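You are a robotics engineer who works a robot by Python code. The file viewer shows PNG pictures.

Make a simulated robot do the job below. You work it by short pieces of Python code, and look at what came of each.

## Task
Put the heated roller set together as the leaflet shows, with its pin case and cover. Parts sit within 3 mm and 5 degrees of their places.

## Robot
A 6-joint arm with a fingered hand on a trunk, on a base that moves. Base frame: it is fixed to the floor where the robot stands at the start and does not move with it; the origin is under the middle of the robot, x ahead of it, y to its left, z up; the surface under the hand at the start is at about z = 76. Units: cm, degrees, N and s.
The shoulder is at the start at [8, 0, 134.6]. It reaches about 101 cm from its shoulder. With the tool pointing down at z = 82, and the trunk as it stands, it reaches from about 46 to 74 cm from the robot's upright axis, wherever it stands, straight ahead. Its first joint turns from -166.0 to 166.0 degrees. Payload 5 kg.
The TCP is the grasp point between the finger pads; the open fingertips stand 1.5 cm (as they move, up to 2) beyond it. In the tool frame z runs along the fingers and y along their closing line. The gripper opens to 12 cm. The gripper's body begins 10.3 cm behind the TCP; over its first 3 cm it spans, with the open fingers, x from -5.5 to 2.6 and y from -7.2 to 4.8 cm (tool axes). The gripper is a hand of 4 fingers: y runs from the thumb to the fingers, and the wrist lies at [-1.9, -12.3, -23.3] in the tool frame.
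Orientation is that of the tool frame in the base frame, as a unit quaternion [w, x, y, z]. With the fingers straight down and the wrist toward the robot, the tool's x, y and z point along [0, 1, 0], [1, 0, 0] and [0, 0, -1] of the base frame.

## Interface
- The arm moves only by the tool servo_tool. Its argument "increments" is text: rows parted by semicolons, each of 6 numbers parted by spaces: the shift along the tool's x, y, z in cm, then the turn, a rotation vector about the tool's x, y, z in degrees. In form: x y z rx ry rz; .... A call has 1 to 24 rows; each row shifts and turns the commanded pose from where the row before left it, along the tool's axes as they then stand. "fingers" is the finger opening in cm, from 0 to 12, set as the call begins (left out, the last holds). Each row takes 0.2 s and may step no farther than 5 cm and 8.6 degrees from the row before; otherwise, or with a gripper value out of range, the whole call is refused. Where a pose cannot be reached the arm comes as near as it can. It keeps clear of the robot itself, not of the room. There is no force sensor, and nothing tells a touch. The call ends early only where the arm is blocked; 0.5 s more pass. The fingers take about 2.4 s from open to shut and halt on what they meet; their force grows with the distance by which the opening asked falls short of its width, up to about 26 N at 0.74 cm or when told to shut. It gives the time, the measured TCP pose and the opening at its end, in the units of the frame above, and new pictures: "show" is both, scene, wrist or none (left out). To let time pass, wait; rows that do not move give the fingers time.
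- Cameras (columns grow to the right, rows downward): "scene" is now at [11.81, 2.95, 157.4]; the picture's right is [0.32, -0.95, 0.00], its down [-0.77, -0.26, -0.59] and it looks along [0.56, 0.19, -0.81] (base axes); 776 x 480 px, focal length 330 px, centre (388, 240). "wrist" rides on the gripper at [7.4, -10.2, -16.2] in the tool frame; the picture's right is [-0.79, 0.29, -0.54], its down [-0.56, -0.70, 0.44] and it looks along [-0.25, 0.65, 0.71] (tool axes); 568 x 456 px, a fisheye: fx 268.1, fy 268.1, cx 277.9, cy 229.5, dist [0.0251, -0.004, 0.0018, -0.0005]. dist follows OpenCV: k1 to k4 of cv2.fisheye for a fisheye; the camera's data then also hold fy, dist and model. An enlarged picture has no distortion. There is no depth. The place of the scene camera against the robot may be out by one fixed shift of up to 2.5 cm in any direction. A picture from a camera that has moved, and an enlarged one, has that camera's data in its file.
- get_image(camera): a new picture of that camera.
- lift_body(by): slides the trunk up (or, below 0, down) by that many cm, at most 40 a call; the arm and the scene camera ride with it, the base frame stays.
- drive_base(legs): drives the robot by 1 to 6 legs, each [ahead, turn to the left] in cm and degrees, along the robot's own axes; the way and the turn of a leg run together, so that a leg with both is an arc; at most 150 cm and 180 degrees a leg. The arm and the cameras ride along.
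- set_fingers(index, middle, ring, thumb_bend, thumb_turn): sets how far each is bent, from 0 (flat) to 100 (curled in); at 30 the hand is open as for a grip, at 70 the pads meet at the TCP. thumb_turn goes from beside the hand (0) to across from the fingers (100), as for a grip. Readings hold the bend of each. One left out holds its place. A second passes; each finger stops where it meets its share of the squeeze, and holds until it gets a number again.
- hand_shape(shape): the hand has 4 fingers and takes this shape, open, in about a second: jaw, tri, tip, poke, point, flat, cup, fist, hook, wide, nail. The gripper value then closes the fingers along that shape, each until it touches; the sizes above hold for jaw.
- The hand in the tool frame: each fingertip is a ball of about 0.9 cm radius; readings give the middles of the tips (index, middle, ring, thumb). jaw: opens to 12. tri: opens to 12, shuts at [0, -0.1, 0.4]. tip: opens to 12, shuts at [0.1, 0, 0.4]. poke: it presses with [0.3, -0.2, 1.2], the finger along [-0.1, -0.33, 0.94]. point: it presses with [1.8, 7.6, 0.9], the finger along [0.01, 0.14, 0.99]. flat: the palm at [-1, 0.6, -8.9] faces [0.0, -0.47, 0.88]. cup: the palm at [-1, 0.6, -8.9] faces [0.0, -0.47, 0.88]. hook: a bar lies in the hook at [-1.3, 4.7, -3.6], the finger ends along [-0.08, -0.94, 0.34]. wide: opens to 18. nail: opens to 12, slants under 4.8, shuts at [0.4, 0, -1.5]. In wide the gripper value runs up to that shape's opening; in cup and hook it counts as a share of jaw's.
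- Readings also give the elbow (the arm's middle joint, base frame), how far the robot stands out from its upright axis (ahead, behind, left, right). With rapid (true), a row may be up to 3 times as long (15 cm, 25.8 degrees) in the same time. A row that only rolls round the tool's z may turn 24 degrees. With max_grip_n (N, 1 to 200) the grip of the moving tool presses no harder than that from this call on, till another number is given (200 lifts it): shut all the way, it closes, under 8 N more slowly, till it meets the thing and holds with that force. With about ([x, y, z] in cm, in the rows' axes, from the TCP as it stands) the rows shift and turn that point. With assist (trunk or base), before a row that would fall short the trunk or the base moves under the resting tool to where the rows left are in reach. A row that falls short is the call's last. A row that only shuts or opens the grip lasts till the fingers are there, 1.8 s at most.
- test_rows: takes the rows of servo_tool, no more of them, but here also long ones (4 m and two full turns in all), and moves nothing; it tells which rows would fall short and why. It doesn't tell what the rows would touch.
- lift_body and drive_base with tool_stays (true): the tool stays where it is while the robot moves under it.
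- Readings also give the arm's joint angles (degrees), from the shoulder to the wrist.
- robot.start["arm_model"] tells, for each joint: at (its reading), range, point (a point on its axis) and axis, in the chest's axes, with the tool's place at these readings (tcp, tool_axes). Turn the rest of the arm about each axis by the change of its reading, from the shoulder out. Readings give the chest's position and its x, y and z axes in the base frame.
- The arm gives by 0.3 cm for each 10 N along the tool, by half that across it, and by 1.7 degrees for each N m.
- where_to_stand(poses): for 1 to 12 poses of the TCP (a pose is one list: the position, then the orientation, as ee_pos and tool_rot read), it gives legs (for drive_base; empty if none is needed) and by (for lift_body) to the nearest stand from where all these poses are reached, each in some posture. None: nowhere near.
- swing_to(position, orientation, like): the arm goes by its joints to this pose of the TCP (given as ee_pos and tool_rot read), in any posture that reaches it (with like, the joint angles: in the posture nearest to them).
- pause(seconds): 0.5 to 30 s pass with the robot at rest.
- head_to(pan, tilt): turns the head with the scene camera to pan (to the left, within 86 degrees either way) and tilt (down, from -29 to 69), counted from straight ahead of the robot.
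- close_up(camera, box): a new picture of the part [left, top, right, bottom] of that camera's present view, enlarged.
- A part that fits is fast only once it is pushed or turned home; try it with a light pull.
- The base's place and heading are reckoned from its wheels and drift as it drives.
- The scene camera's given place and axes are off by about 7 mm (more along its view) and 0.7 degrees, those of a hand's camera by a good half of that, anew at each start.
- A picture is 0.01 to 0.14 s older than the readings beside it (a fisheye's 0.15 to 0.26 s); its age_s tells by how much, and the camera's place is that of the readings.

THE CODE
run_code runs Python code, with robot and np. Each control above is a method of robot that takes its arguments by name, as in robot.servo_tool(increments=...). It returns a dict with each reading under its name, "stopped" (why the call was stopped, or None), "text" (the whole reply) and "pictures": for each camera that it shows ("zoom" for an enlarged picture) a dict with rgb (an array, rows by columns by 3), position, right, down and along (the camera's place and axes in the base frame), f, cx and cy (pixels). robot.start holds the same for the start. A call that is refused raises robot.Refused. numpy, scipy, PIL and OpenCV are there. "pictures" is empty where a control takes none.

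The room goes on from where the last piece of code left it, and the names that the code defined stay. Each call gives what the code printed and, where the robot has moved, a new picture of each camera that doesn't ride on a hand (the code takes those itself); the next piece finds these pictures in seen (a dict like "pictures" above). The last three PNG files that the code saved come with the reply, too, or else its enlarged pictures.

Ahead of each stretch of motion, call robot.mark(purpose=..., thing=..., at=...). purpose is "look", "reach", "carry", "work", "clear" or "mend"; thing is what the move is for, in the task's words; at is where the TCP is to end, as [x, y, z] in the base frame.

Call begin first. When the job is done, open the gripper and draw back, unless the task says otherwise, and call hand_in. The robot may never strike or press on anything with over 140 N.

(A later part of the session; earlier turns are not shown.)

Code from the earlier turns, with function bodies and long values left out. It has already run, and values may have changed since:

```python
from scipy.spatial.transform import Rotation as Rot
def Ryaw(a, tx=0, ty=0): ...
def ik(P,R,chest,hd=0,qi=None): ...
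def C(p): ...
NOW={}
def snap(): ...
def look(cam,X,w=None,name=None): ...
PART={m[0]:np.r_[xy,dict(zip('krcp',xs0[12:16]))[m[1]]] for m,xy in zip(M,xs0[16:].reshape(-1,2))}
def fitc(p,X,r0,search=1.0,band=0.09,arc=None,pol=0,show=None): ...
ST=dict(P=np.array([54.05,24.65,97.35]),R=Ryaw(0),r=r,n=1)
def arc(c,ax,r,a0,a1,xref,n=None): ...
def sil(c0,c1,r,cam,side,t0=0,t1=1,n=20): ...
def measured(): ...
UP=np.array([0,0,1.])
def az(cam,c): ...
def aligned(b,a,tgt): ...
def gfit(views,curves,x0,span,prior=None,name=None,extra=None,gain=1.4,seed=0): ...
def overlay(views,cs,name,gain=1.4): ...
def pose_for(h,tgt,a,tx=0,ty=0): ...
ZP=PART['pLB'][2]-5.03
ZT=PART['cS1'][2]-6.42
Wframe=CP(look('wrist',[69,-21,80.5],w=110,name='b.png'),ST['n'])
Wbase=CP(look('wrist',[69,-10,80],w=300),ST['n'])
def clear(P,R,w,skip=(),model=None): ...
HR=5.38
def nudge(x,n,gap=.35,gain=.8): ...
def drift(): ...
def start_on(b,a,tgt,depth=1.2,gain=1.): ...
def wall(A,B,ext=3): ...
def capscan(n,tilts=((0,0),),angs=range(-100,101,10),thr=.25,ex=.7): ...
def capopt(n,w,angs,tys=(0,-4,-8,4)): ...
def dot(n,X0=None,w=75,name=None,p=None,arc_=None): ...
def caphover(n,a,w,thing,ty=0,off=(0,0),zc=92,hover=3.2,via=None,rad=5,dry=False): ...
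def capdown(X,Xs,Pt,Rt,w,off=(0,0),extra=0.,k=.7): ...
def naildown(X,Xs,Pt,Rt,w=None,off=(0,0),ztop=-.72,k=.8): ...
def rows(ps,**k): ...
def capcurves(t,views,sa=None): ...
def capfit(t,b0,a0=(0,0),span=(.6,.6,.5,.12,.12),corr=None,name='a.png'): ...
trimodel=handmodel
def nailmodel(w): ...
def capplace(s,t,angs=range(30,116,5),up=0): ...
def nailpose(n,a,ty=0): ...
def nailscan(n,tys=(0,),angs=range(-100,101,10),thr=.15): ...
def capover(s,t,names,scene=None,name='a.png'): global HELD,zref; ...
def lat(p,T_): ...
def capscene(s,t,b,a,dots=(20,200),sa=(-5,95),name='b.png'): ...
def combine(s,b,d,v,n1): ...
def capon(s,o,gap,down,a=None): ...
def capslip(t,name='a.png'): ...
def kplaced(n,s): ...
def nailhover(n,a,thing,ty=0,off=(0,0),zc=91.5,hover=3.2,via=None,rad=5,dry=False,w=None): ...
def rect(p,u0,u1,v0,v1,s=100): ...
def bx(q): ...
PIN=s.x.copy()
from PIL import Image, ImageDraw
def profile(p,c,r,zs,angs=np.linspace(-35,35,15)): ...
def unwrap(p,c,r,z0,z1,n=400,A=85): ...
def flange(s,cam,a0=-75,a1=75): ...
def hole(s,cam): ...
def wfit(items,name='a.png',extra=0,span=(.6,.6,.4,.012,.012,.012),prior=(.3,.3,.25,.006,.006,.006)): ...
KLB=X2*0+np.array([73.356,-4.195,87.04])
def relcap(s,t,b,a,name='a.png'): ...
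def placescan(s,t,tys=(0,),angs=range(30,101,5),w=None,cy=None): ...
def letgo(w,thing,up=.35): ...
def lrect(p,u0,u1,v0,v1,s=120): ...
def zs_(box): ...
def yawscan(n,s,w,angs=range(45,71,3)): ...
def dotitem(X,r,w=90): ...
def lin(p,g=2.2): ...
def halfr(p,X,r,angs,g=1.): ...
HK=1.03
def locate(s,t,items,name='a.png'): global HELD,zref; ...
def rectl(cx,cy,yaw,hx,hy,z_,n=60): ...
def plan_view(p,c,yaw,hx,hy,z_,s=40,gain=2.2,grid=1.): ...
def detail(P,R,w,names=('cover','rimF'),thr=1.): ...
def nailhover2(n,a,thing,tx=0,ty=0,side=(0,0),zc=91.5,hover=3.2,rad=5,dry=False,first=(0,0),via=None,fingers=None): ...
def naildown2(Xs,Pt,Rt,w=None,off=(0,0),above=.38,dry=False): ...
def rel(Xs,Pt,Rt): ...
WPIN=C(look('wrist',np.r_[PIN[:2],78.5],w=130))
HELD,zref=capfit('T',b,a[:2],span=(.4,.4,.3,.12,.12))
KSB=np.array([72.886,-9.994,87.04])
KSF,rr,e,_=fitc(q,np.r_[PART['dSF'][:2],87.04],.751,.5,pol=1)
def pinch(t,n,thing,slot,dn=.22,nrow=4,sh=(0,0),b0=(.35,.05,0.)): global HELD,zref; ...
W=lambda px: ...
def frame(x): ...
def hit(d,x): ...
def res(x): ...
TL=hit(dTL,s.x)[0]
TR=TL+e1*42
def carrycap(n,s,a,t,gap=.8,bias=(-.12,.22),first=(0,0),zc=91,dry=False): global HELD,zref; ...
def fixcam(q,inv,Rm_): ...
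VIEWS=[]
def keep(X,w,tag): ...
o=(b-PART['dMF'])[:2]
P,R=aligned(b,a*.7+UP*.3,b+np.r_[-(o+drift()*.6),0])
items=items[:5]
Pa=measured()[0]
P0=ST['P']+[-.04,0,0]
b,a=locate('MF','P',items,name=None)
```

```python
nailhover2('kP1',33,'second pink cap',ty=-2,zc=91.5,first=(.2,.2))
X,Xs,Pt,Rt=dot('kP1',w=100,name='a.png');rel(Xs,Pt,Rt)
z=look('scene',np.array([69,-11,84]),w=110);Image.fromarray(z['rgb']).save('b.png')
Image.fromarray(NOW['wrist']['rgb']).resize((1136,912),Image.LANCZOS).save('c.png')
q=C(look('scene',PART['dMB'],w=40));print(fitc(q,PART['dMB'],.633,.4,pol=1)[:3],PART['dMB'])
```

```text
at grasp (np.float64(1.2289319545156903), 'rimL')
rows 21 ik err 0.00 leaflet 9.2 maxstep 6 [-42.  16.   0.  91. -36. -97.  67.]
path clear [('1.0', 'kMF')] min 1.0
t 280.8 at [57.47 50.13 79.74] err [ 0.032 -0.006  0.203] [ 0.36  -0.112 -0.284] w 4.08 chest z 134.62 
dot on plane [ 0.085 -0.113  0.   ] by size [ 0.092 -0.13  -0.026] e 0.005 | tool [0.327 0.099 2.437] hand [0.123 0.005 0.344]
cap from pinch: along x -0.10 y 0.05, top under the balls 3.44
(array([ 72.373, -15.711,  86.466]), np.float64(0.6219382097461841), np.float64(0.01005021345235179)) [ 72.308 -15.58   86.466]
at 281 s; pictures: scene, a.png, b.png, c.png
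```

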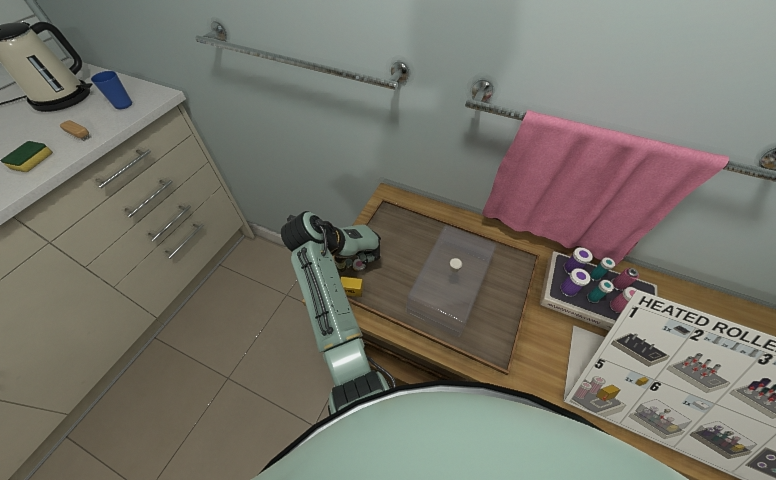

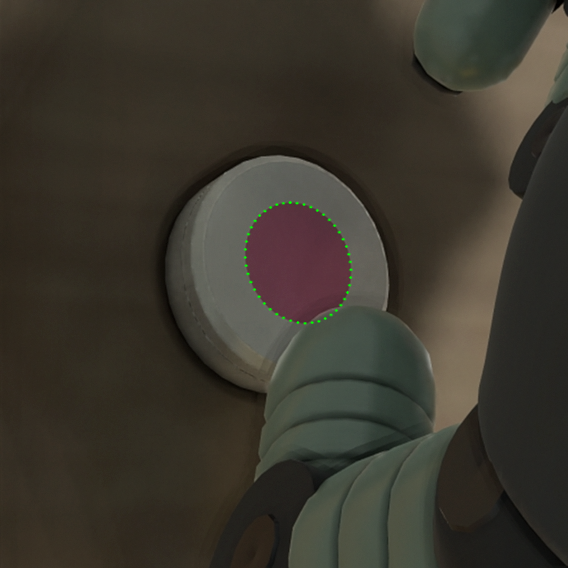

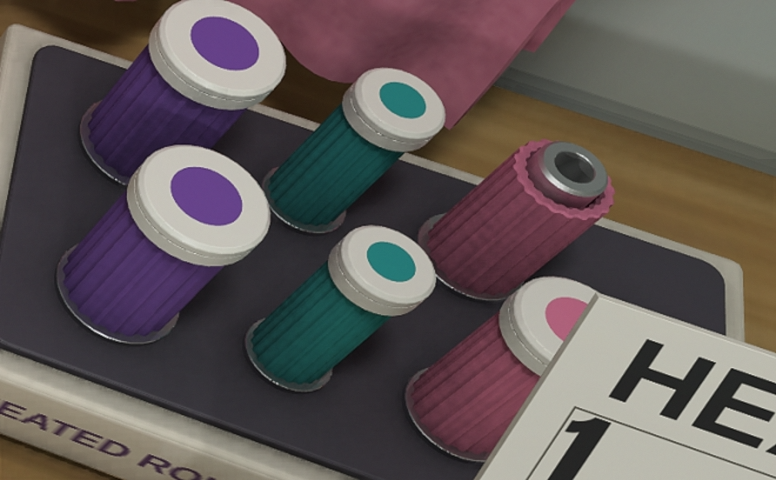

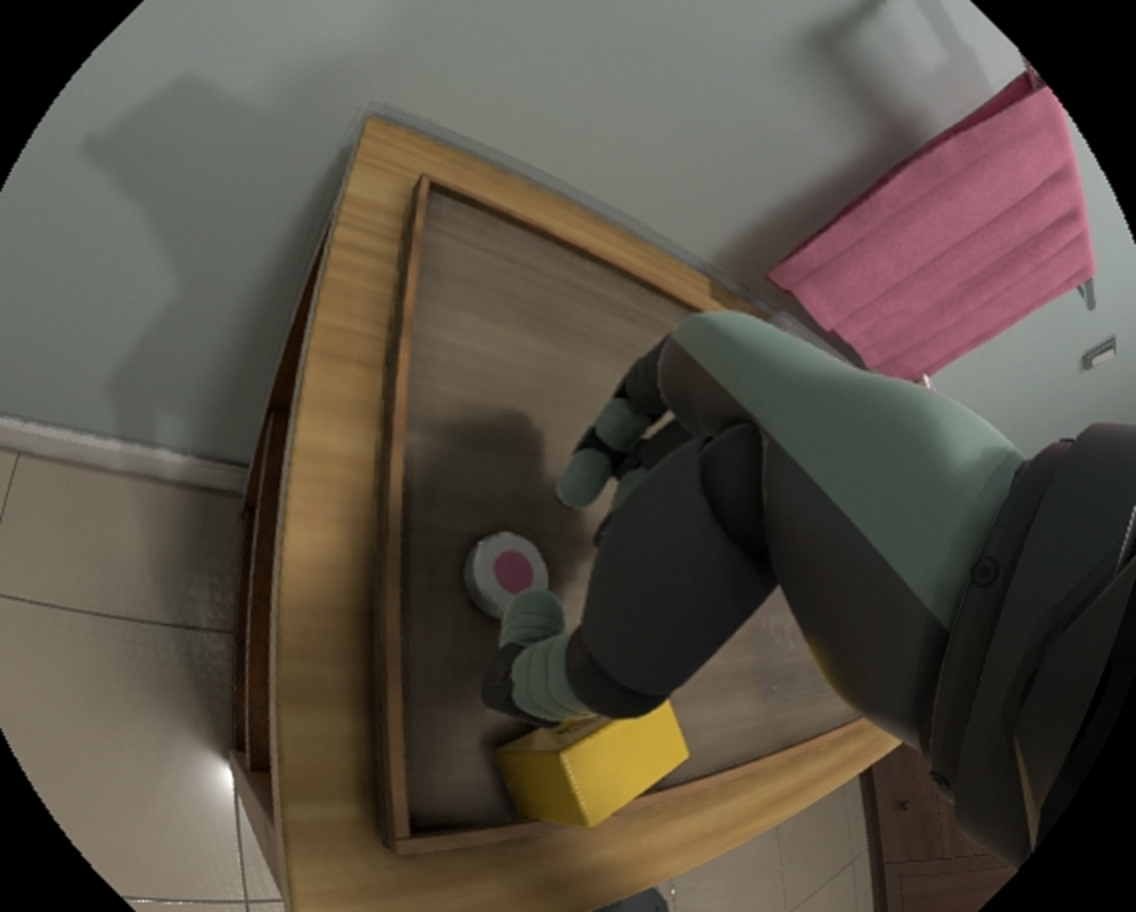

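```python
PART['dMB']=np.array([72.36,-15.69,86.466]);WPIN2=C(look('wrist',np.r_[PIN[:2],78.5],w=140))
naildown2(Xs,Pt,Rt,w=4.1,above=.35)
X,Xs,Pt,Rt=dot('kP1',w=100,name='a.png');rel(Xs,Pt,Rt);WPIN3=C(look('wrist',np.r_[PIN[:2],78.5],w=160))
```

```text
down 3.085899133803815 side [ 0.004 -0.068  0.   ] clear (np.float64(1.2894444940724636), 'pins')
t 282.0 at [57.4  49.84 76.61] err [-0.041 -0.229  0.159] [ 0.206 -0.065 -0.182] w 4.08 chest z 134.62 
[[0.27, 2.89, -1.51], [-1.1, -0.43, -5.56], [-3.35, -0.82, -6.58], [0.14, -3.03, -1.62]]
dot on plane [-0.212  0.123  0.   ] by size [-0.112 -0.124 -0.332] e 0.005 | tool [ 0.442 -0.176 -0.516] hand [ 0.03  -0.241  0.175]
cap from pinch: along x 0.11 y -0.23, top under the balls 0.49
at 282 s; pictures: scene, a.png
```

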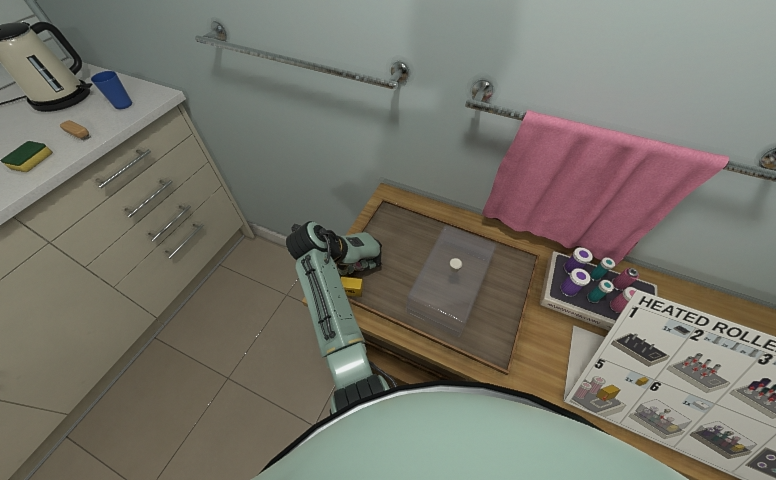

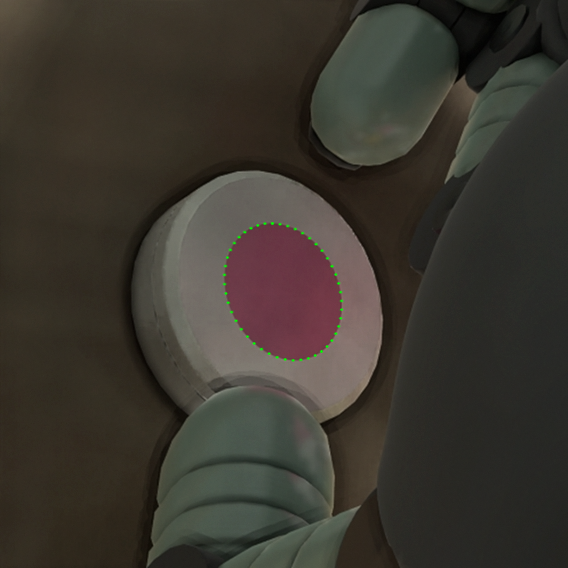

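```python
pinch('P','kP1','second pink cap','MB',dn=.38,sh=(.07,-.14),nrow=5)
yawscan('kP1','MB',4.0,range(44,66,3))
```

```text
t 283.5 at [57.43 50.09 76.25] err [ 0.068 -0.113  0.179] [ 0.259 -0.167 -0.282] w 3.03 chest z 134.62 
tips [0.22, 2.37, -1.51] [0.28, -2.63, -1.68]
t 284.6 at [57.37 50.05 78.94] err [ 0.008 -0.153  0.289] [ 0.259 -0.167 -0.282] w 2.94 chest z 134.62 
tips [0.31, 2.43, -1.34] [0.28, -2.63, -1.68]
cap [57.694 50.574 78.881] tilt [ 0.7 -0.5] score 1.97 | tool [ 0.527 -0.035 -0.043] [-0.031  0.014 -0.999]
44 open 0.93 kSF shut 1.06 towel ik 0.00
47 open 0.93 kSF shut 1.26 towel ik 0.00
50 open 0.97 kSF shut 1.40 towel ik 0.00
53 open 1.04 kSF shut 1.49 kSF ik 0.00
56 open 1.15 kSF shut 1.27 kSB ik 0.00
59 open 1.03 kSB shut 1.05 kSB ik 0.00
62 open 0.81 kSB shut 0.84 kSB ik 0.00
65 open 0.59 kSB shut 0.62 kSB ik 0.00
at 285 s; pictures: scene, a.png
```

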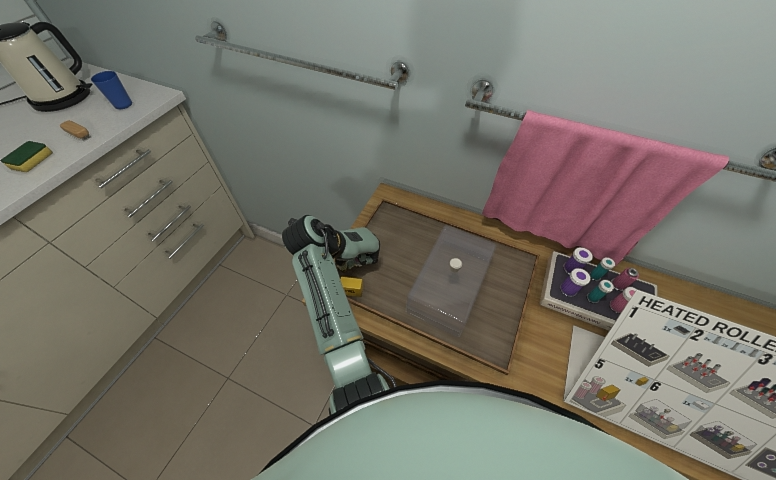

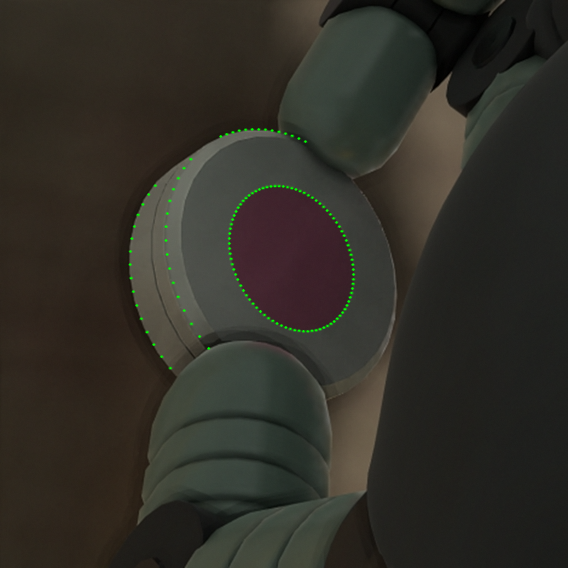

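```python
carrycap('kP1','MB',55,'P',dry=True,bias=(-.1,.3),gap=.8)
```

```text
rows 22 ik err 0.00 leaflet 8.0 maxstep 6 [ 29.  36.   0.  72. -18. -74.  25.]
path clear [] min 1.7
at 285 s; pictures: none, as the robot has not moved
```

```python
ch=np.array(ST['r']['chest position'])
def fore(P,R):
    q,e,pts=ik(P,R,ch);A,B=pts[3],pts[5];t=np.linspace(0,1,100)[:,None];F=A+t*(B-A);L=TL+t*(TR-TL)
    d=np.linalg.norm(F[:,None]-L[None],axis=2);i,j=np.unravel_index(d.argmin(),d.shape);return 'd %.1f at %.2f vec %s elbow %s wrist %s'%(d.min(),t[i,0],(F[i]-L[j]).round(1),A.round(0),B.round(0))
for a_ in(50,55,60):
    P,R=pose_for(HELD,PART['dMB']+[0,0,-.7],a_,0,0);print(a_,fore(P,R))
print('MF before',fore(np.array([65.02,-15.27,85.74]),Ryaw(49,0,-15.5)))
```

```text
50 d 6.5 at 0.77 vec [0.7 3.2 5.6] elbow [ 34.  10. 104.] wrist [ 63.  -7. 109.]
55 d 7.0 at 0.76 vec [1.1 4.  5.6] elbow [ 34.  10. 104.] wrist [ 64.  -6. 109.]
60 d 7.5 at 0.75 vec [1.6 4.8 5.6] elbow [ 35.  10. 104.] wrist [ 65.  -6. 109.]
MF before d 7.7 at 0.88 vec [1.3 5.1 5.6] elbow [ 31.  12. 101.] wrist [ 60.  -3. 109.]
at 285 s; pictures: none, as the robot has not moved
```

```python
b0,a0=carrycap('kP1','MB',58,'P',bias=(-.1,.28),gap=.85)
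```

```text
rows 22 ik err 0.00 leaflet 8.3 maxstep 6 [ 28.  36.   0.  71. -20. -75.  29.]
path clear [] min 1.7
t 289.4 at [ 71.76 -15.7   86.95] err [-0.071  0.02  -0.34 ] [ 0.582  0.017 -0.32 ] w 2.92 chest z 134.62 
cap [ 72.272 -15.492  87.036] tilt [ 0.2 -0.7] score 1.94 | tool [ 0.565 -0.042 -0.011] [-0.029  0.017 -0.999]
[-0.088  0.198  0.57 ] [ 0.028  0.025 -0.032]
at 289 s; pictures: scene, c.png, b.png, a.png
```

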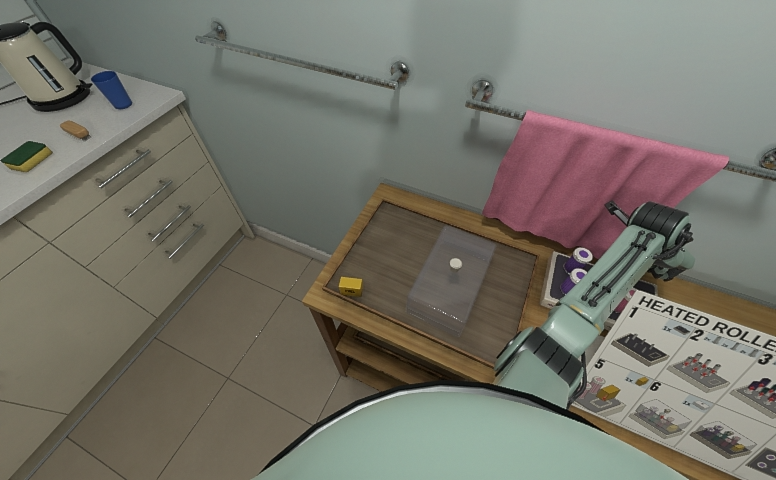

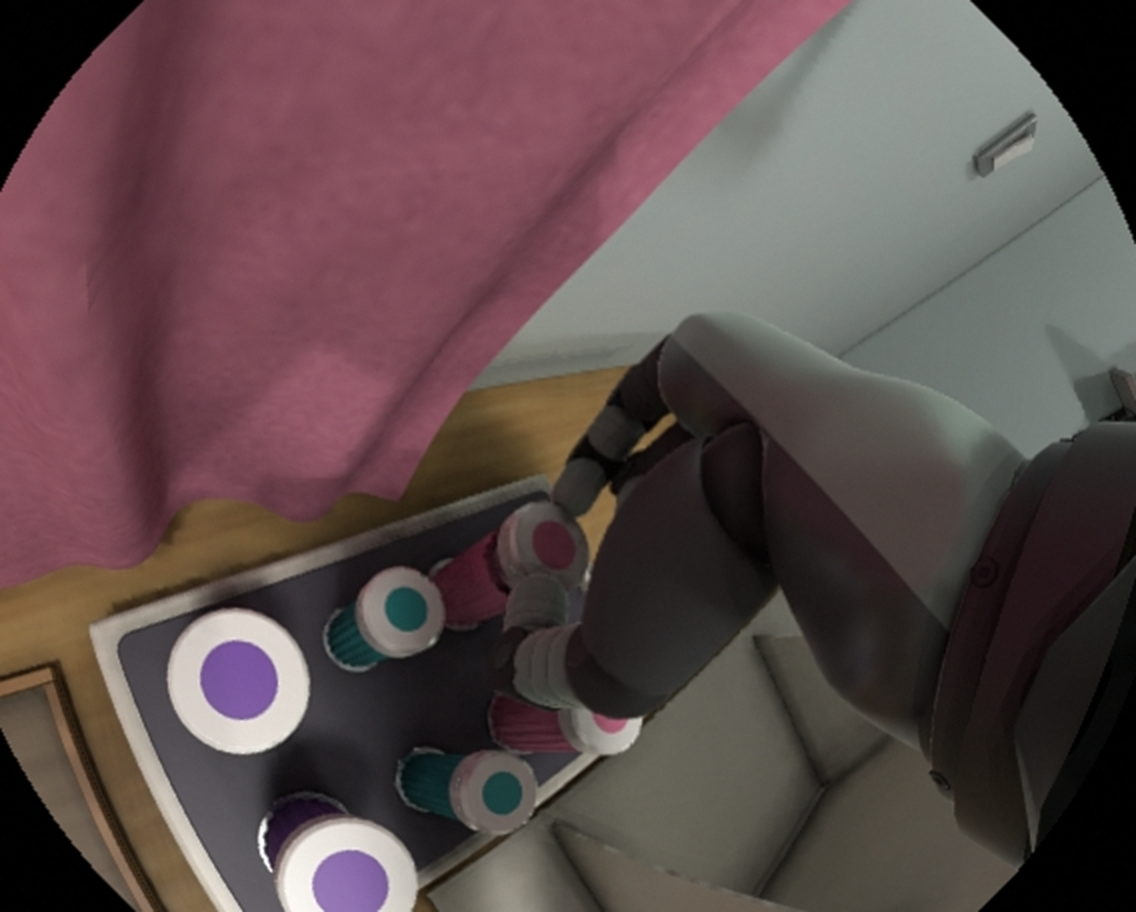

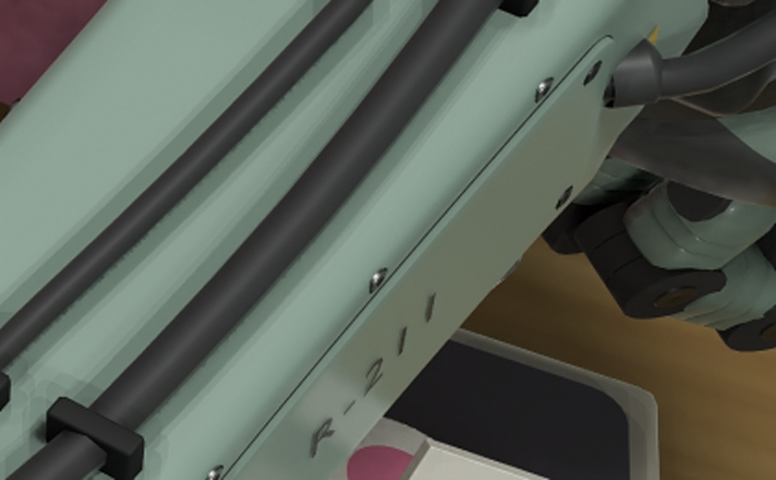

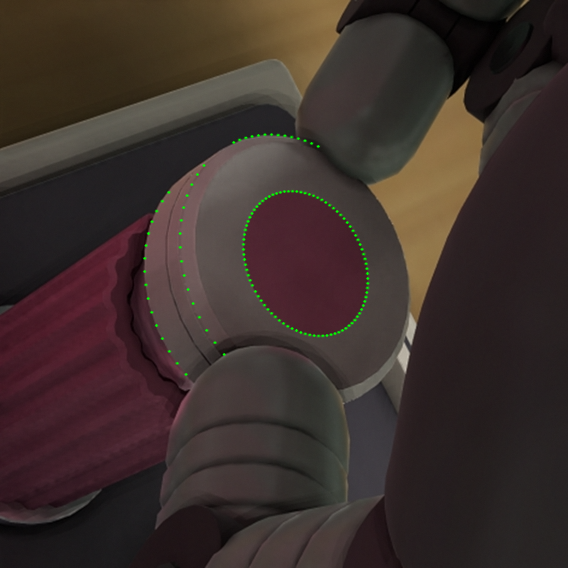

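```python
items=[dotitem(KLB,1.143),dotitem(KSB,.751,70),dotitem(KSF,.751,70),
       (np.r_[PART['dSF'][:2],ZP+.2],60,lambda c:[flange('SF',c,-75,75)]),
       (np.r_[PART['dLF'][:2],ZP+.2],70,lambda c:[flange('LF',c,-75,75)])]
inv,Rm_,v_=wfit(items,name='b.png')
b=inv(b0);a=Rm_.T@a0;print('offset',b-PART['dMB'],np.degrees(a[:2]),drift())
keep(np.array([71,-6,80]),280,'baseL');keep(np.array([73,-20,80]),150,'baseR')
q=fixcam(C(look('wrist',PART['dMB']-[0,0,2.5],w=100)),inv,Rm_);f=np.r_[PART['dMB'][:2],ZP+.2];tp=f+[0,0,HR];e=az(q['position'].copy(),f)
overlay([q],lambda k:[sil(f,tp,1.57,q['position'],-1,.1,.9,16),sil(f,tp,1.57,q['position'],1,.1,.9,16),arc(tp,UP,1.55,-80,80,e),flange('MB',q['position'],-100,100)],'a.png',2.)
```

```text
pose [ 0.043  0.123 -0.356] [-0.31 -0.35  0.15] 2.79
offset [-0.128  0.072  0.924] [ 0.504 -0.979] [ 0.042 -0.054]
at 289 s; pictures: b.png, a.png
```

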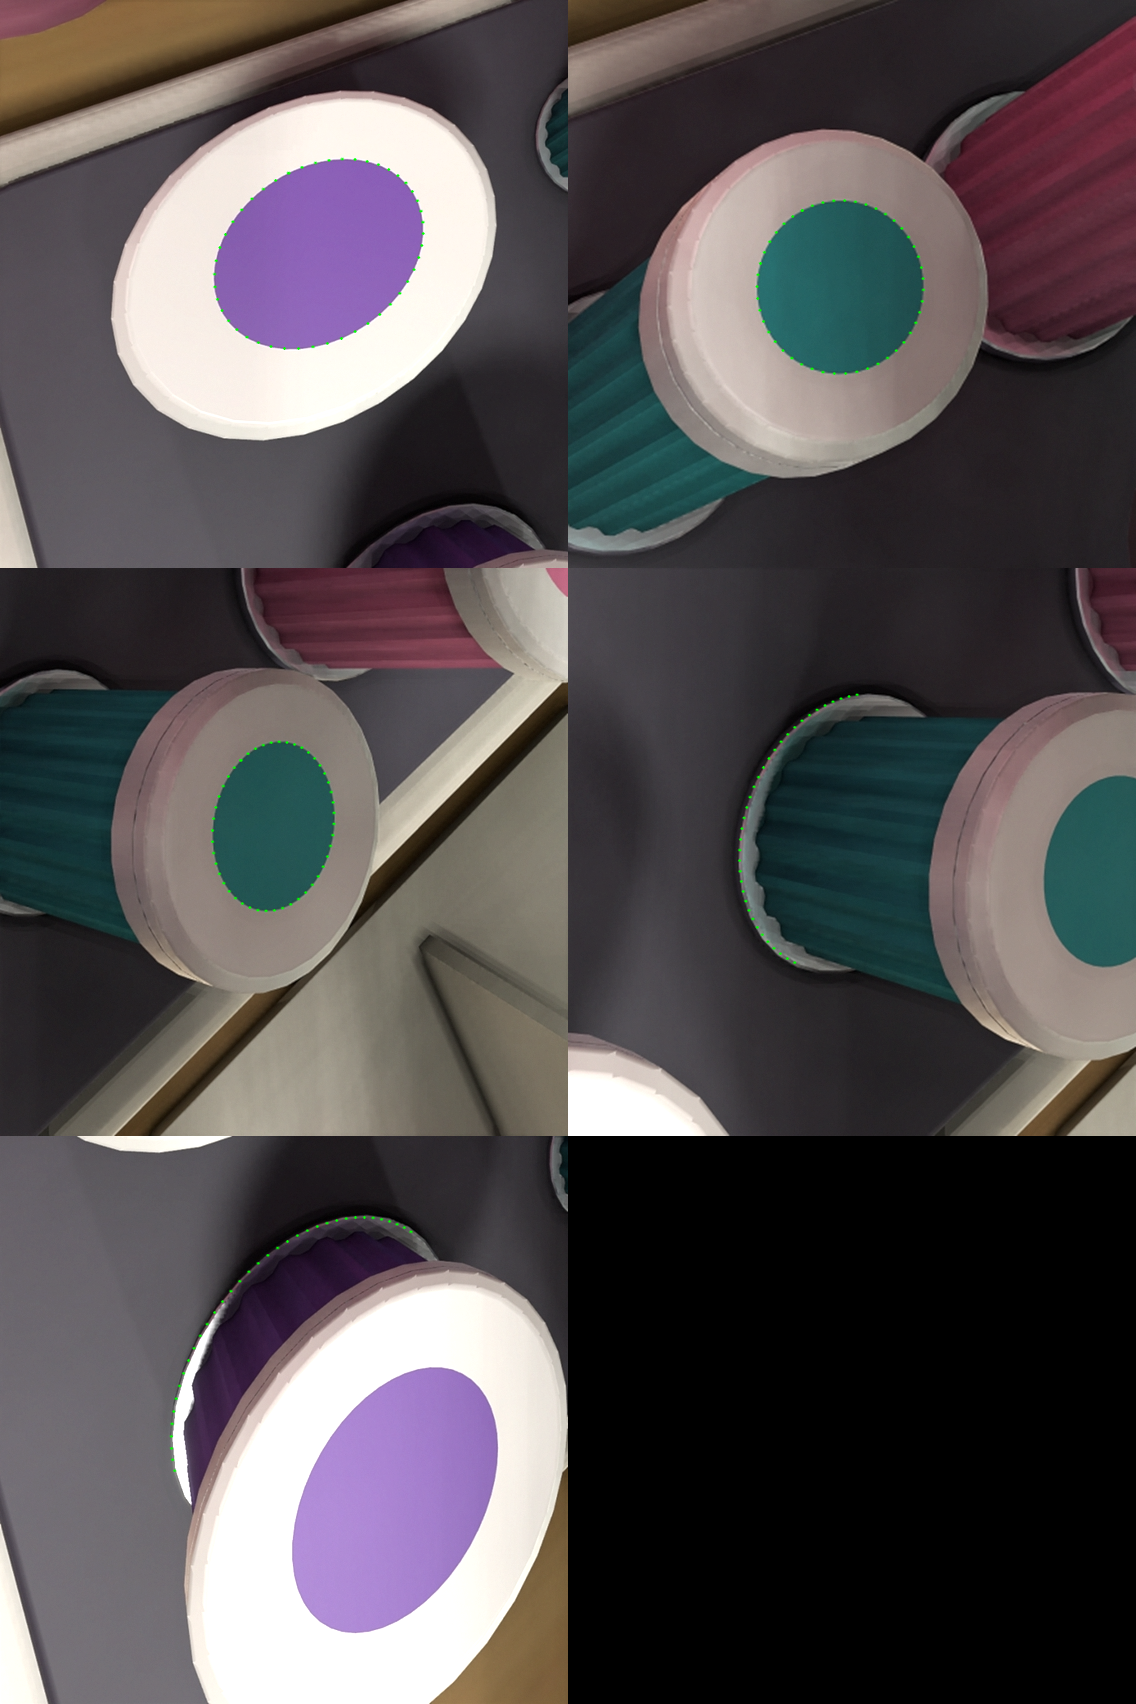

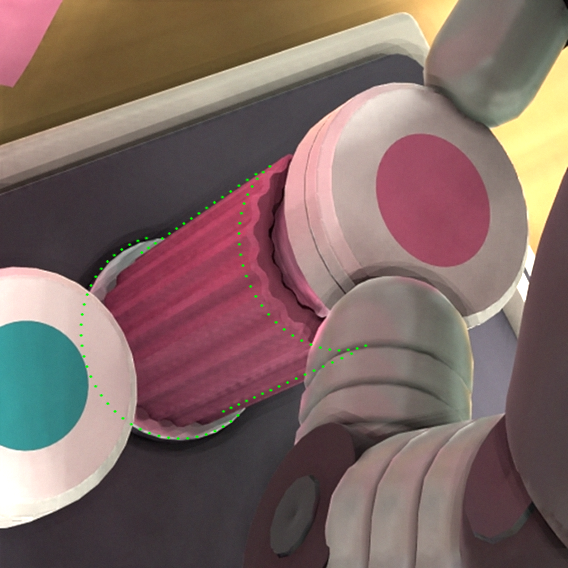

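```python
o=(b-PART['dMB'])[:2];Pa=measured()[0]
P,R=aligned(b,a*.7+UP*.3,b+np.r_[-(o+drift()*.6),0])
rows([(P-[0,0,.15],R),(P-[0,0,.45],R),(P-[0,0,.65],R)]);snap();print('moved',measured()[0]-Pa)
b,a=locate('MB','P',items,name=None)
```

```text
t 290.4 at [ 71.84 -15.72  86.34] err [-0.094  0.041 -0.299] [ 0.42   0.007 -0.195] w 2.91 chest z 134.62 
tips [0.31, 2.43, -1.34] [0.28, -2.63, -1.68]
moved [ 0.08 -0.02 -0.61]
cap [ 72.318 -15.576  86.382] tilt [1.6 1.2] score 2.06 | tool [ 0.531 -0.044 -0.007] [ 0.005  0.019 -1.   ]
pose [-0.056 -0.059  0.066] [-0.12 -0.15  0.07] 2.84
slip [0. 0. 0.] offset [ 0.014  0.173 -0.151] [1.8 1.1] drift [ 0.057 -0.066]
at 290 s; pictures: scene, b.png
```

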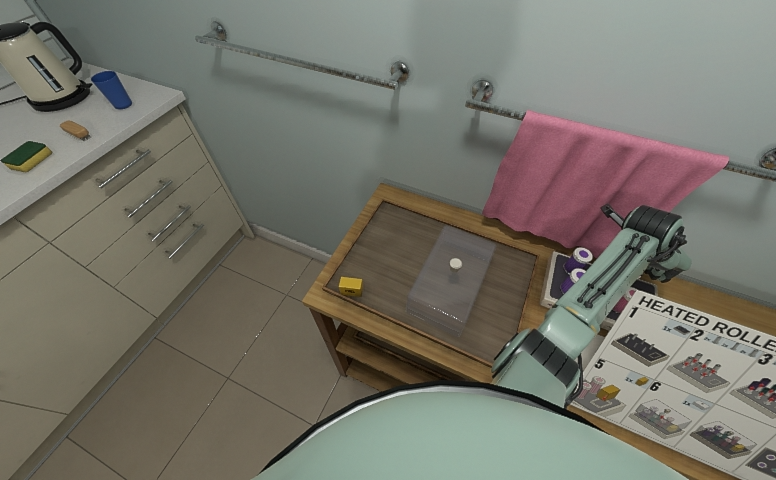

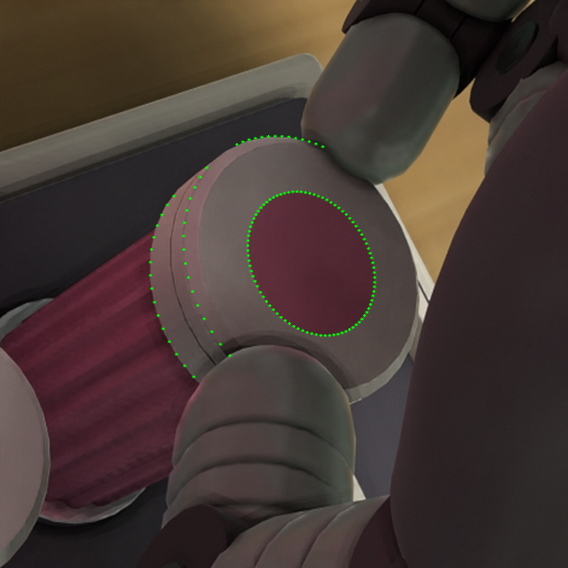

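```python
Pa=measured()[0];P0=ST['P']+[-.06,-.12,0]
rows([(P0-[0,0,h],ST['R']) for h in(.05,.25,.5,.75,.88)]);snap();print('moved',measured()[0]-Pa)
b,a=locate('MB','P',items,name=None)
```

```text
t 291.7 at [ 71.79 -15.84  86.01] err [-0.084  0.041  0.251] [ 0.341 -0.132 -0.05 ] w 3.0 chest z 134.49 
tips [0.4, 2.25, -1.46] [0.32, -2.62, -1.67]
moved [-0.05 -0.12 -0.33]
cap [ 72.313 -15.412  86.073] tilt [ 0.5 -1. ] score 2.01 | tool [ 0.583 -0.128 -0.115] [-0.03   0.042 -0.999]
pose [-0.026  0.169  0.001] [-0.22 -0.18  0.07] 2.84
slip [0. 0. 0.] offset [-0.021  0.108 -0.395] [ 0.7 -1.2] drift [ 0.051 -0.066]
at 292 s; pictures: scene, b.png
```

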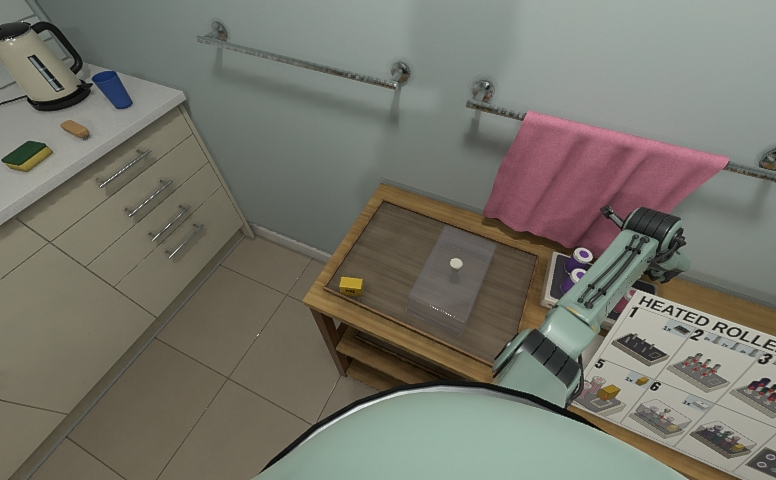

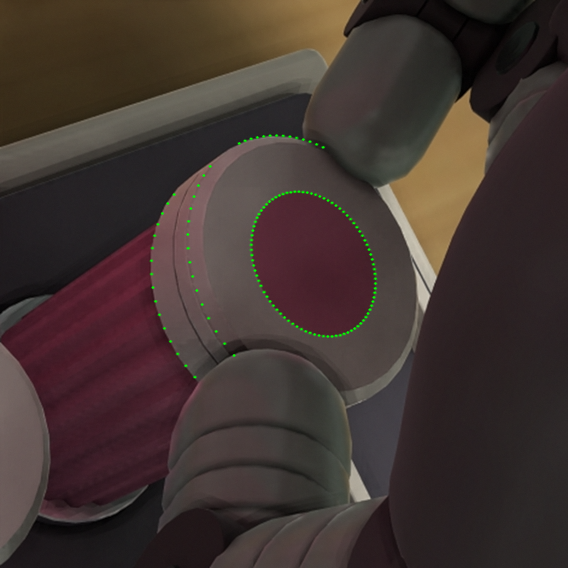

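```python
letgo(4.1,'second pink cap',up=.35);kplaced('kP1','MB')
b,a=locate('MB','P',items,name=None)
print(ST['r']['text'])
print([(j['at'],j['range']) for j in robot.start['arm_model']['joints']] if 'joints' in robot.start['arm_model'] else robot.start['arm_model'])
```

```text
t 292.7 at [ 71.78 -15.93  85.82] err [-0.094 -0.049 -0.289] [ 0.308 -0.027 -0.304] w 3.9 chest z 134.41 
tips [0.21, 2.78, -1.43] [0.35, -3.19, -1.59]
cap [ 72.2   -15.487  85.945] tilt [ 0.5 -1. ] score 2.03 | tool [ 0.643 -0.223 -0.13 ] [-0.032  0.041 -0.999]
pose [-0.138  0.104 -0.118] [-0.09 -0.1   0.12] 2.83
slip [0. 0. 0.] offset [-0.021  0.097 -0.403] [ 0.6 -1.1] drift [ 0.057 -0.012]
time_s: 292.7
ee_pos: [71.78, -15.93, 85.82]
tool_rot: [0.015, 0.962, 0.273, -0.011]
gripper_width: 3.9
shape: nail
bend: [70.0, 100.0, 100.0, 47.0, 100.0]
fingertips: [[0.21, 2.78, -1.43], [-1.1, -0.27, -6.68], [-3.22, -0.62, -7.55], [0.35, -3.19, -1.59]]
joint angles: [28.3, 35.9, 0.0, 69.1, -20.3, -72.4, 29.9]
elbow: [34.13, 10.2, 103.63]
joints allow a turn about the tool's z of: [50.0, -90.0]
trunk travel left (down, up): [-62.5, 21.5]
robot x, y, heading: [2.43, 23.23, -0.1]
stands out: [74.5, 29.6, 33.8, 45.7]
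chest position: [2.47, 23.04, 134.41]
chest axes: [[1.0, -0.0001, -0.0002], [0.0001, 1.0, 0.0002], [0.0002, -0.0002, 1.0]]
head pan, tilt: [18.5, 53.9]
{'at': [0.67, 7.28, 0.0, 138.48, 0.43, -108.76, -0.4], 'range': [[-164.0, 164.0], [-66.0, 124.0], [0.0, 0.0], [2.0, 147.0], [-164.0, 164.0], [-115.0, 115.0], [-172.0, 172.0]], 'point': [[7.99, 0.0, 10.51], [7.99, 0.0, 0.01], [9.54, -0.02, -12.11], [16.99, -0.11, -39.88], [26.31, -0.22, -33.07], [39.31, -0.37, -13.96], [43.53, -0.37, -19.55]], 'axis': [[0.0001, 0.0, -1.0], [-0.0117, -0.9999, 0.0], [0.0, 0.0, 0.0], [-0.0117, -0.9999, 0.0], [0.5625, -0.0066, 0.8268], [-0.0056, -1.0, -0.0042], [0.6019, 0.0, -0.7986]], 'slides': [False, False, False, False, False, False, False], 'tcp': [51.61, 1.58, -37.26], 'tool_axes': [[0.0, 1.0, 0.0], [1.0, 0.0, 0.0001], [0.0001, 0.0, -1.0]]}
at 293 s; pictures: scene, b.png
```

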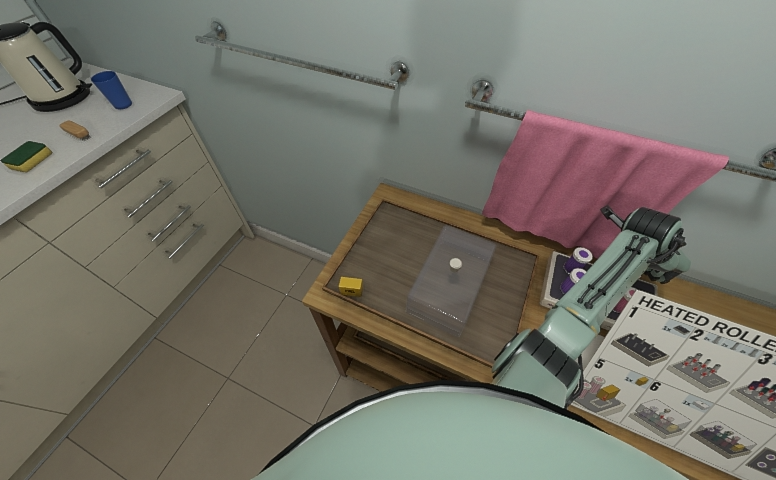

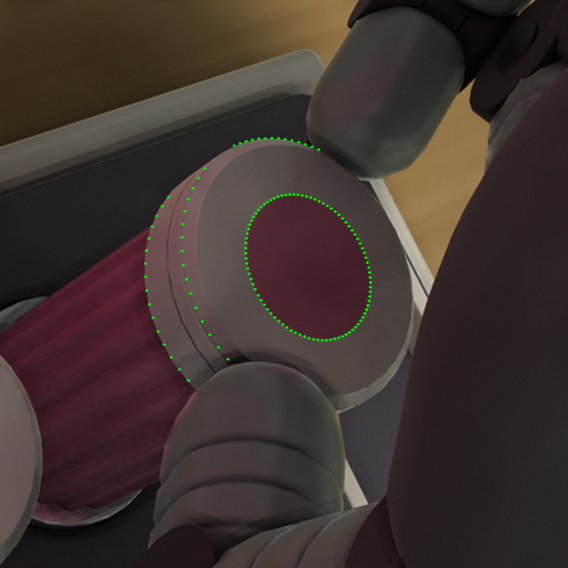

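```python
print([(t,v['position'].round(1)) for t,v in VIEWS])
BC=np.array([68.9,-12.]);BY=-5.5
ims=[plan_view(v,BC,BY,(-5,5),(-13.5,-5),ZP+.8,s=70,gain=2.5,grid=.5) for t,v in VIEWS if t=='frame']
ims.append(plan_view(Wframe,BC,BY,(-5,5),(-13.5,-5),ZP+.8,s=70,gain=2.5,grid=.5))
Image.fromarray(np.hstack(ims)).save('a.png');print(Wframe['position'],Wbase['position'])
```

```text
[('frame', array([ 66.3,  -0.1, 100.9])), ('baseL', array([ 66.3,  -0.1, 100.9])), ('baseR', array([ 66.3,  -0.1, 100.9])), ('frame', array([66.6, -0.1, 99.4])), ('baseL', array([ 72.8,  -3.1, 103.5])), ('baseR', array([ 72.8,  -3.1, 103.5]))]
[ 72.571  -3.164 107.511] [ 72.571  -3.164 107.511]
at 293 s; pictures: a.png
```

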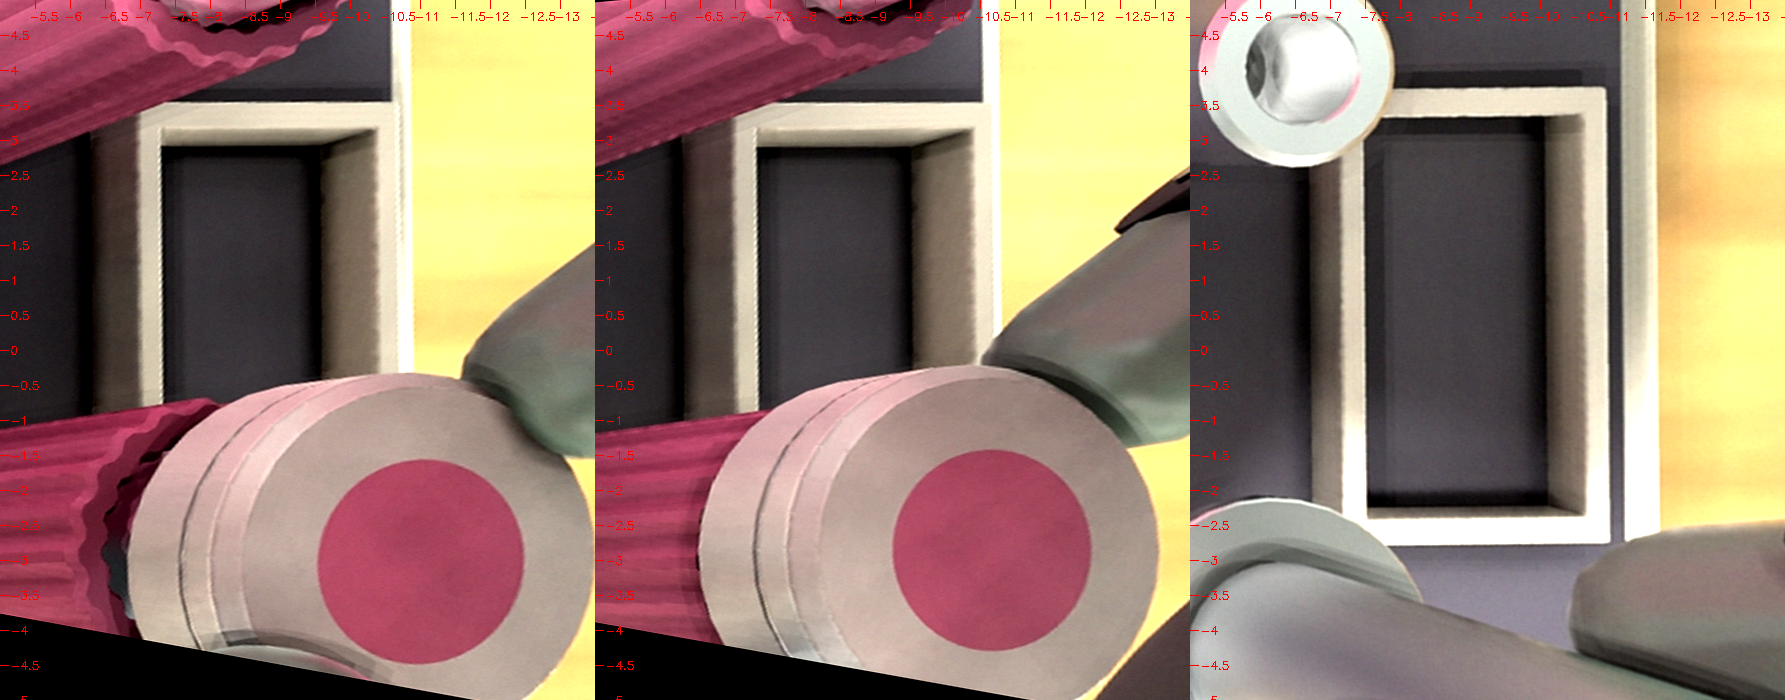

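```python
def b2w(x,y,z=0):
    c,s=np.cos(np.radians(BY)),np.sin(np.radians(BY));return np.array([BC[0]+c*x-s*y,BC[1]+s*x+c*y,z])
def w2b(X):
    c,s=np.cos(np.radians(BY)),np.sin(np.radians(BY));d=np.array(X)[:2]-BC;return np.array([c*d[0]+s*d[1],-s*d[0]+c*d[1]])
print([(k,w2b(PART['d'+k]).round(2)) for k in('LB','LF','SB','SF','MB','MF')])
FR=b2w(.32,-8.85,ZP);print(FR)
handmodel=trimodel
for dz in(0,3,5,7,9):
    ch=np.array(ST['r']['chest position'])+[0,0,dz]
    for tx,ty in((0,0),(0,-6),(-8,0),(8,0)):
        R=Ryaw(95.5,tx,ty);P=FR+[0,0,3.5];q,e,pts=ik(P,R,ch)
        print(dz,tx,ty,'ik %.2f'%e,q.round(0)[[1,3,4,5,6]],fore(P,R)[:38],'%.1f %s'%clear(P,R,3.0),'%.1f %s'%clear(P,R,4.2))
```

```text
[('LB', array([3.68, 8.16])), ('LF', array([-3.08,  8.16])), ('SB', array([3.8 , 2.36])), ('SF', array([-3.14,  2.33])), ('MB', array([ 3.8 , -3.34])), ('MF', array([-3.05, -3.29]))]
[ 68.37  -20.84   80.046]
0 0 0 ik 0.00 [ 44.  51. -34. -80.  68.] d 6.5 at 0.67 vec [2.2 3.5 5. ] elbow  0.7 towel 0.6 kMF
0 0 -6 ik 0.00 [ 50.  40. -37. -81.  69.] d 8.1 at 0.62 vec [3.1 3.9 6.4] elbow  -1.0 towel -1.0 towel
0 -8 0 ik 0.00 [ 42.  52. -42. -78.  72.] d 7.3 at 0.69 vec [2.9 5.8 3.3] elbow  0.3 kMF 0.3 kMF
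0 8 0 ik 0.00 [ 47.  47. -26. -82.  65.] d 6.9 at 0.63 vec [1.  1.3 6.7] elbow  0.7 towel 0.7 towel
3 0 0 ik 0.00 [ 44.  45. -35. -76.  71.] d 7.4 at 0.68 vec [2.6 3.3 6.1] elbow  0.7 towel 0.6 kMF
3 0 -6 ik 0.00 [ 51.  31. -37. -75.  73.] d 9.4 at 0.64 vec [4.  3.4 7.8] elbow  -1.0 towel -1.0 towel
3 -8 0 ik 0.00 [ 42.  46. -43. -74.  76.] d 7.8 at 0.70 vec [3.3 5.6 4.3] elbow  0.3 kMF 0.3 kMF
3 8 0 ik 0.00 [ 48.  41. -27. -77.  67.] d 8.1 at 0.65 vec [1.6 0.9 7.8] elbow  0.7 towel 0.7 towel
5 0 0 ik 0.00 [ 45.  40. -35. -72.  74.] d 8.1 at 0.70 vec [3.3 2.9 6.8] elbow  0.7 towel 0.6 kMF
5 0 -6 ik 0.00 [ 55.  20. -39. -70.  78.] d 10.7 at 0.67 vec [5.2 2.7 8.9] elbow -1.0 towel -1.0 towel
5 -8 0 ik 0.00 [ 43.  41. -44. -71.  79.] d 8.2 at 0.71 vec [3.7 5.4 5. ] elbow  0.3 kMF 0.3 kMF
5 8 0 ik 0.00 [ 49.  36. -27. -73.  70.] d 8.9 at 0.67 vec [2.4 0.5 8.6] elbow  0.7 towel 0.7 towel
7 0 0 ik 0.00 [ 47.  33. -37. -68.  77.] d 8.8 at 0.71 vec [3.8 2.6 7.6] elbow  0.7 towel 0.6 kMF
7 0 -6 ik 0.35 [ 57.  12. -40. -64.  82.] d 11.6 at 0.72 vec [6.4 2.  9.4] elbow -1.0 towel -1.0 towel
7 -8 0 ik 0.00 [ 45.  34. -46. -67.  83.] d 8.8 at 0.73 vec [4.5 5.  5.6] elbow  0.3 kMF 0.3 kMF
7 8 0 ik 0.00 [ 51.  28. -28. -68.  72.] d 10.0 at 0.70 vec [ 3.4 -0.2  9.4] el 0.7 towel 0.7 towel
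9 0 0 ik 0.00 [ 50.  23. -39. -63.  82.] d 9.9 at 0.75 vec [5.2 1.8 8.2] elbow  0.7 towel 0.6 kMF
9 0 -6 ik 0.83 [ 56.  12. -41. -62.  83.] d 11.6 at 0.76 vec [6.7 1.7 9.3] elbow -1.0 towel -1.0 towel
9 -8 0 ik 0.00 [ 48.  23. -48. -63.  89.] d 9.6 at 0.75 vec [5.5 4.6 6.4] elbow  0.3 kMF 0.3 kMF
9 8 0 ik 0.11 [ 57.  12. -31. -59.  78.] d 11.5 at 0.77 vec [ 5.8 -0.3 10. ] el 0.7 towel 0.7 towel
at 293 s; pictures: none, as the robot has not moved
```

```python
def boxedges(c,Rb,h,cam,t0=.08,t1=.92,n=14,skip=()):
    """visible edges of a box with middle c, axes Rb, half sizes h"""
    out=[];l=Rb.T@(cam-c)
    for k in range(3):
        i,j=[m for m in range(3) if m!=k]
        for si in(-1,1):
            for sj in(-1,1):
                if si*l[i]>h[i] or sj*l[j]>h[j]:
                    sg=[0,0,0];sg[i]=si;sg[j]=sj
                    if tuple(sg) in skip:continue
                    L=np.zeros((n,3));L[:,i]=si*h[i];L[:,j]=sj*h[j];L[:,k]=np.linspace(2*t0-1,2*t1-1,n)*h[k];out.append((c+L@Rb.T,0))
    return out
Rz=lambda d:Rot.from_euler('z',d,degrees=True).as_matrix()
zp=C(look('scene',np.r_[PIN[:2],78.5],w=45))
V=[zp,WPIN,WPIN2]
def cur(v,k):
    d=np.zeros(3) if k==0 else v[3+3*k:6+3*k]
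    return boxedges(np.r_[v[:2],ZT+v[5]/2]+d,Rz(v[2]),np.array([v[3],v[4],v[5]/2]),V[k]['position'])
x,sc=gfit(V,cur,[49.8,49.24,11.9,1.51,2.8,4.55,0,0,0,0,0,0],[.3,.3,2,.08,.08,.3,.5,.5,.6,.4,.4,.4],name='a.png',gain=1.2);print(x,sc)
```

```text
[49.746 49.222 11.772  1.45   2.76   4.513 -0.197 -0.12  -0.389  0.053 -0.13   0.013] 1.7868032690217077
at 293 s; pictures: a.png
```

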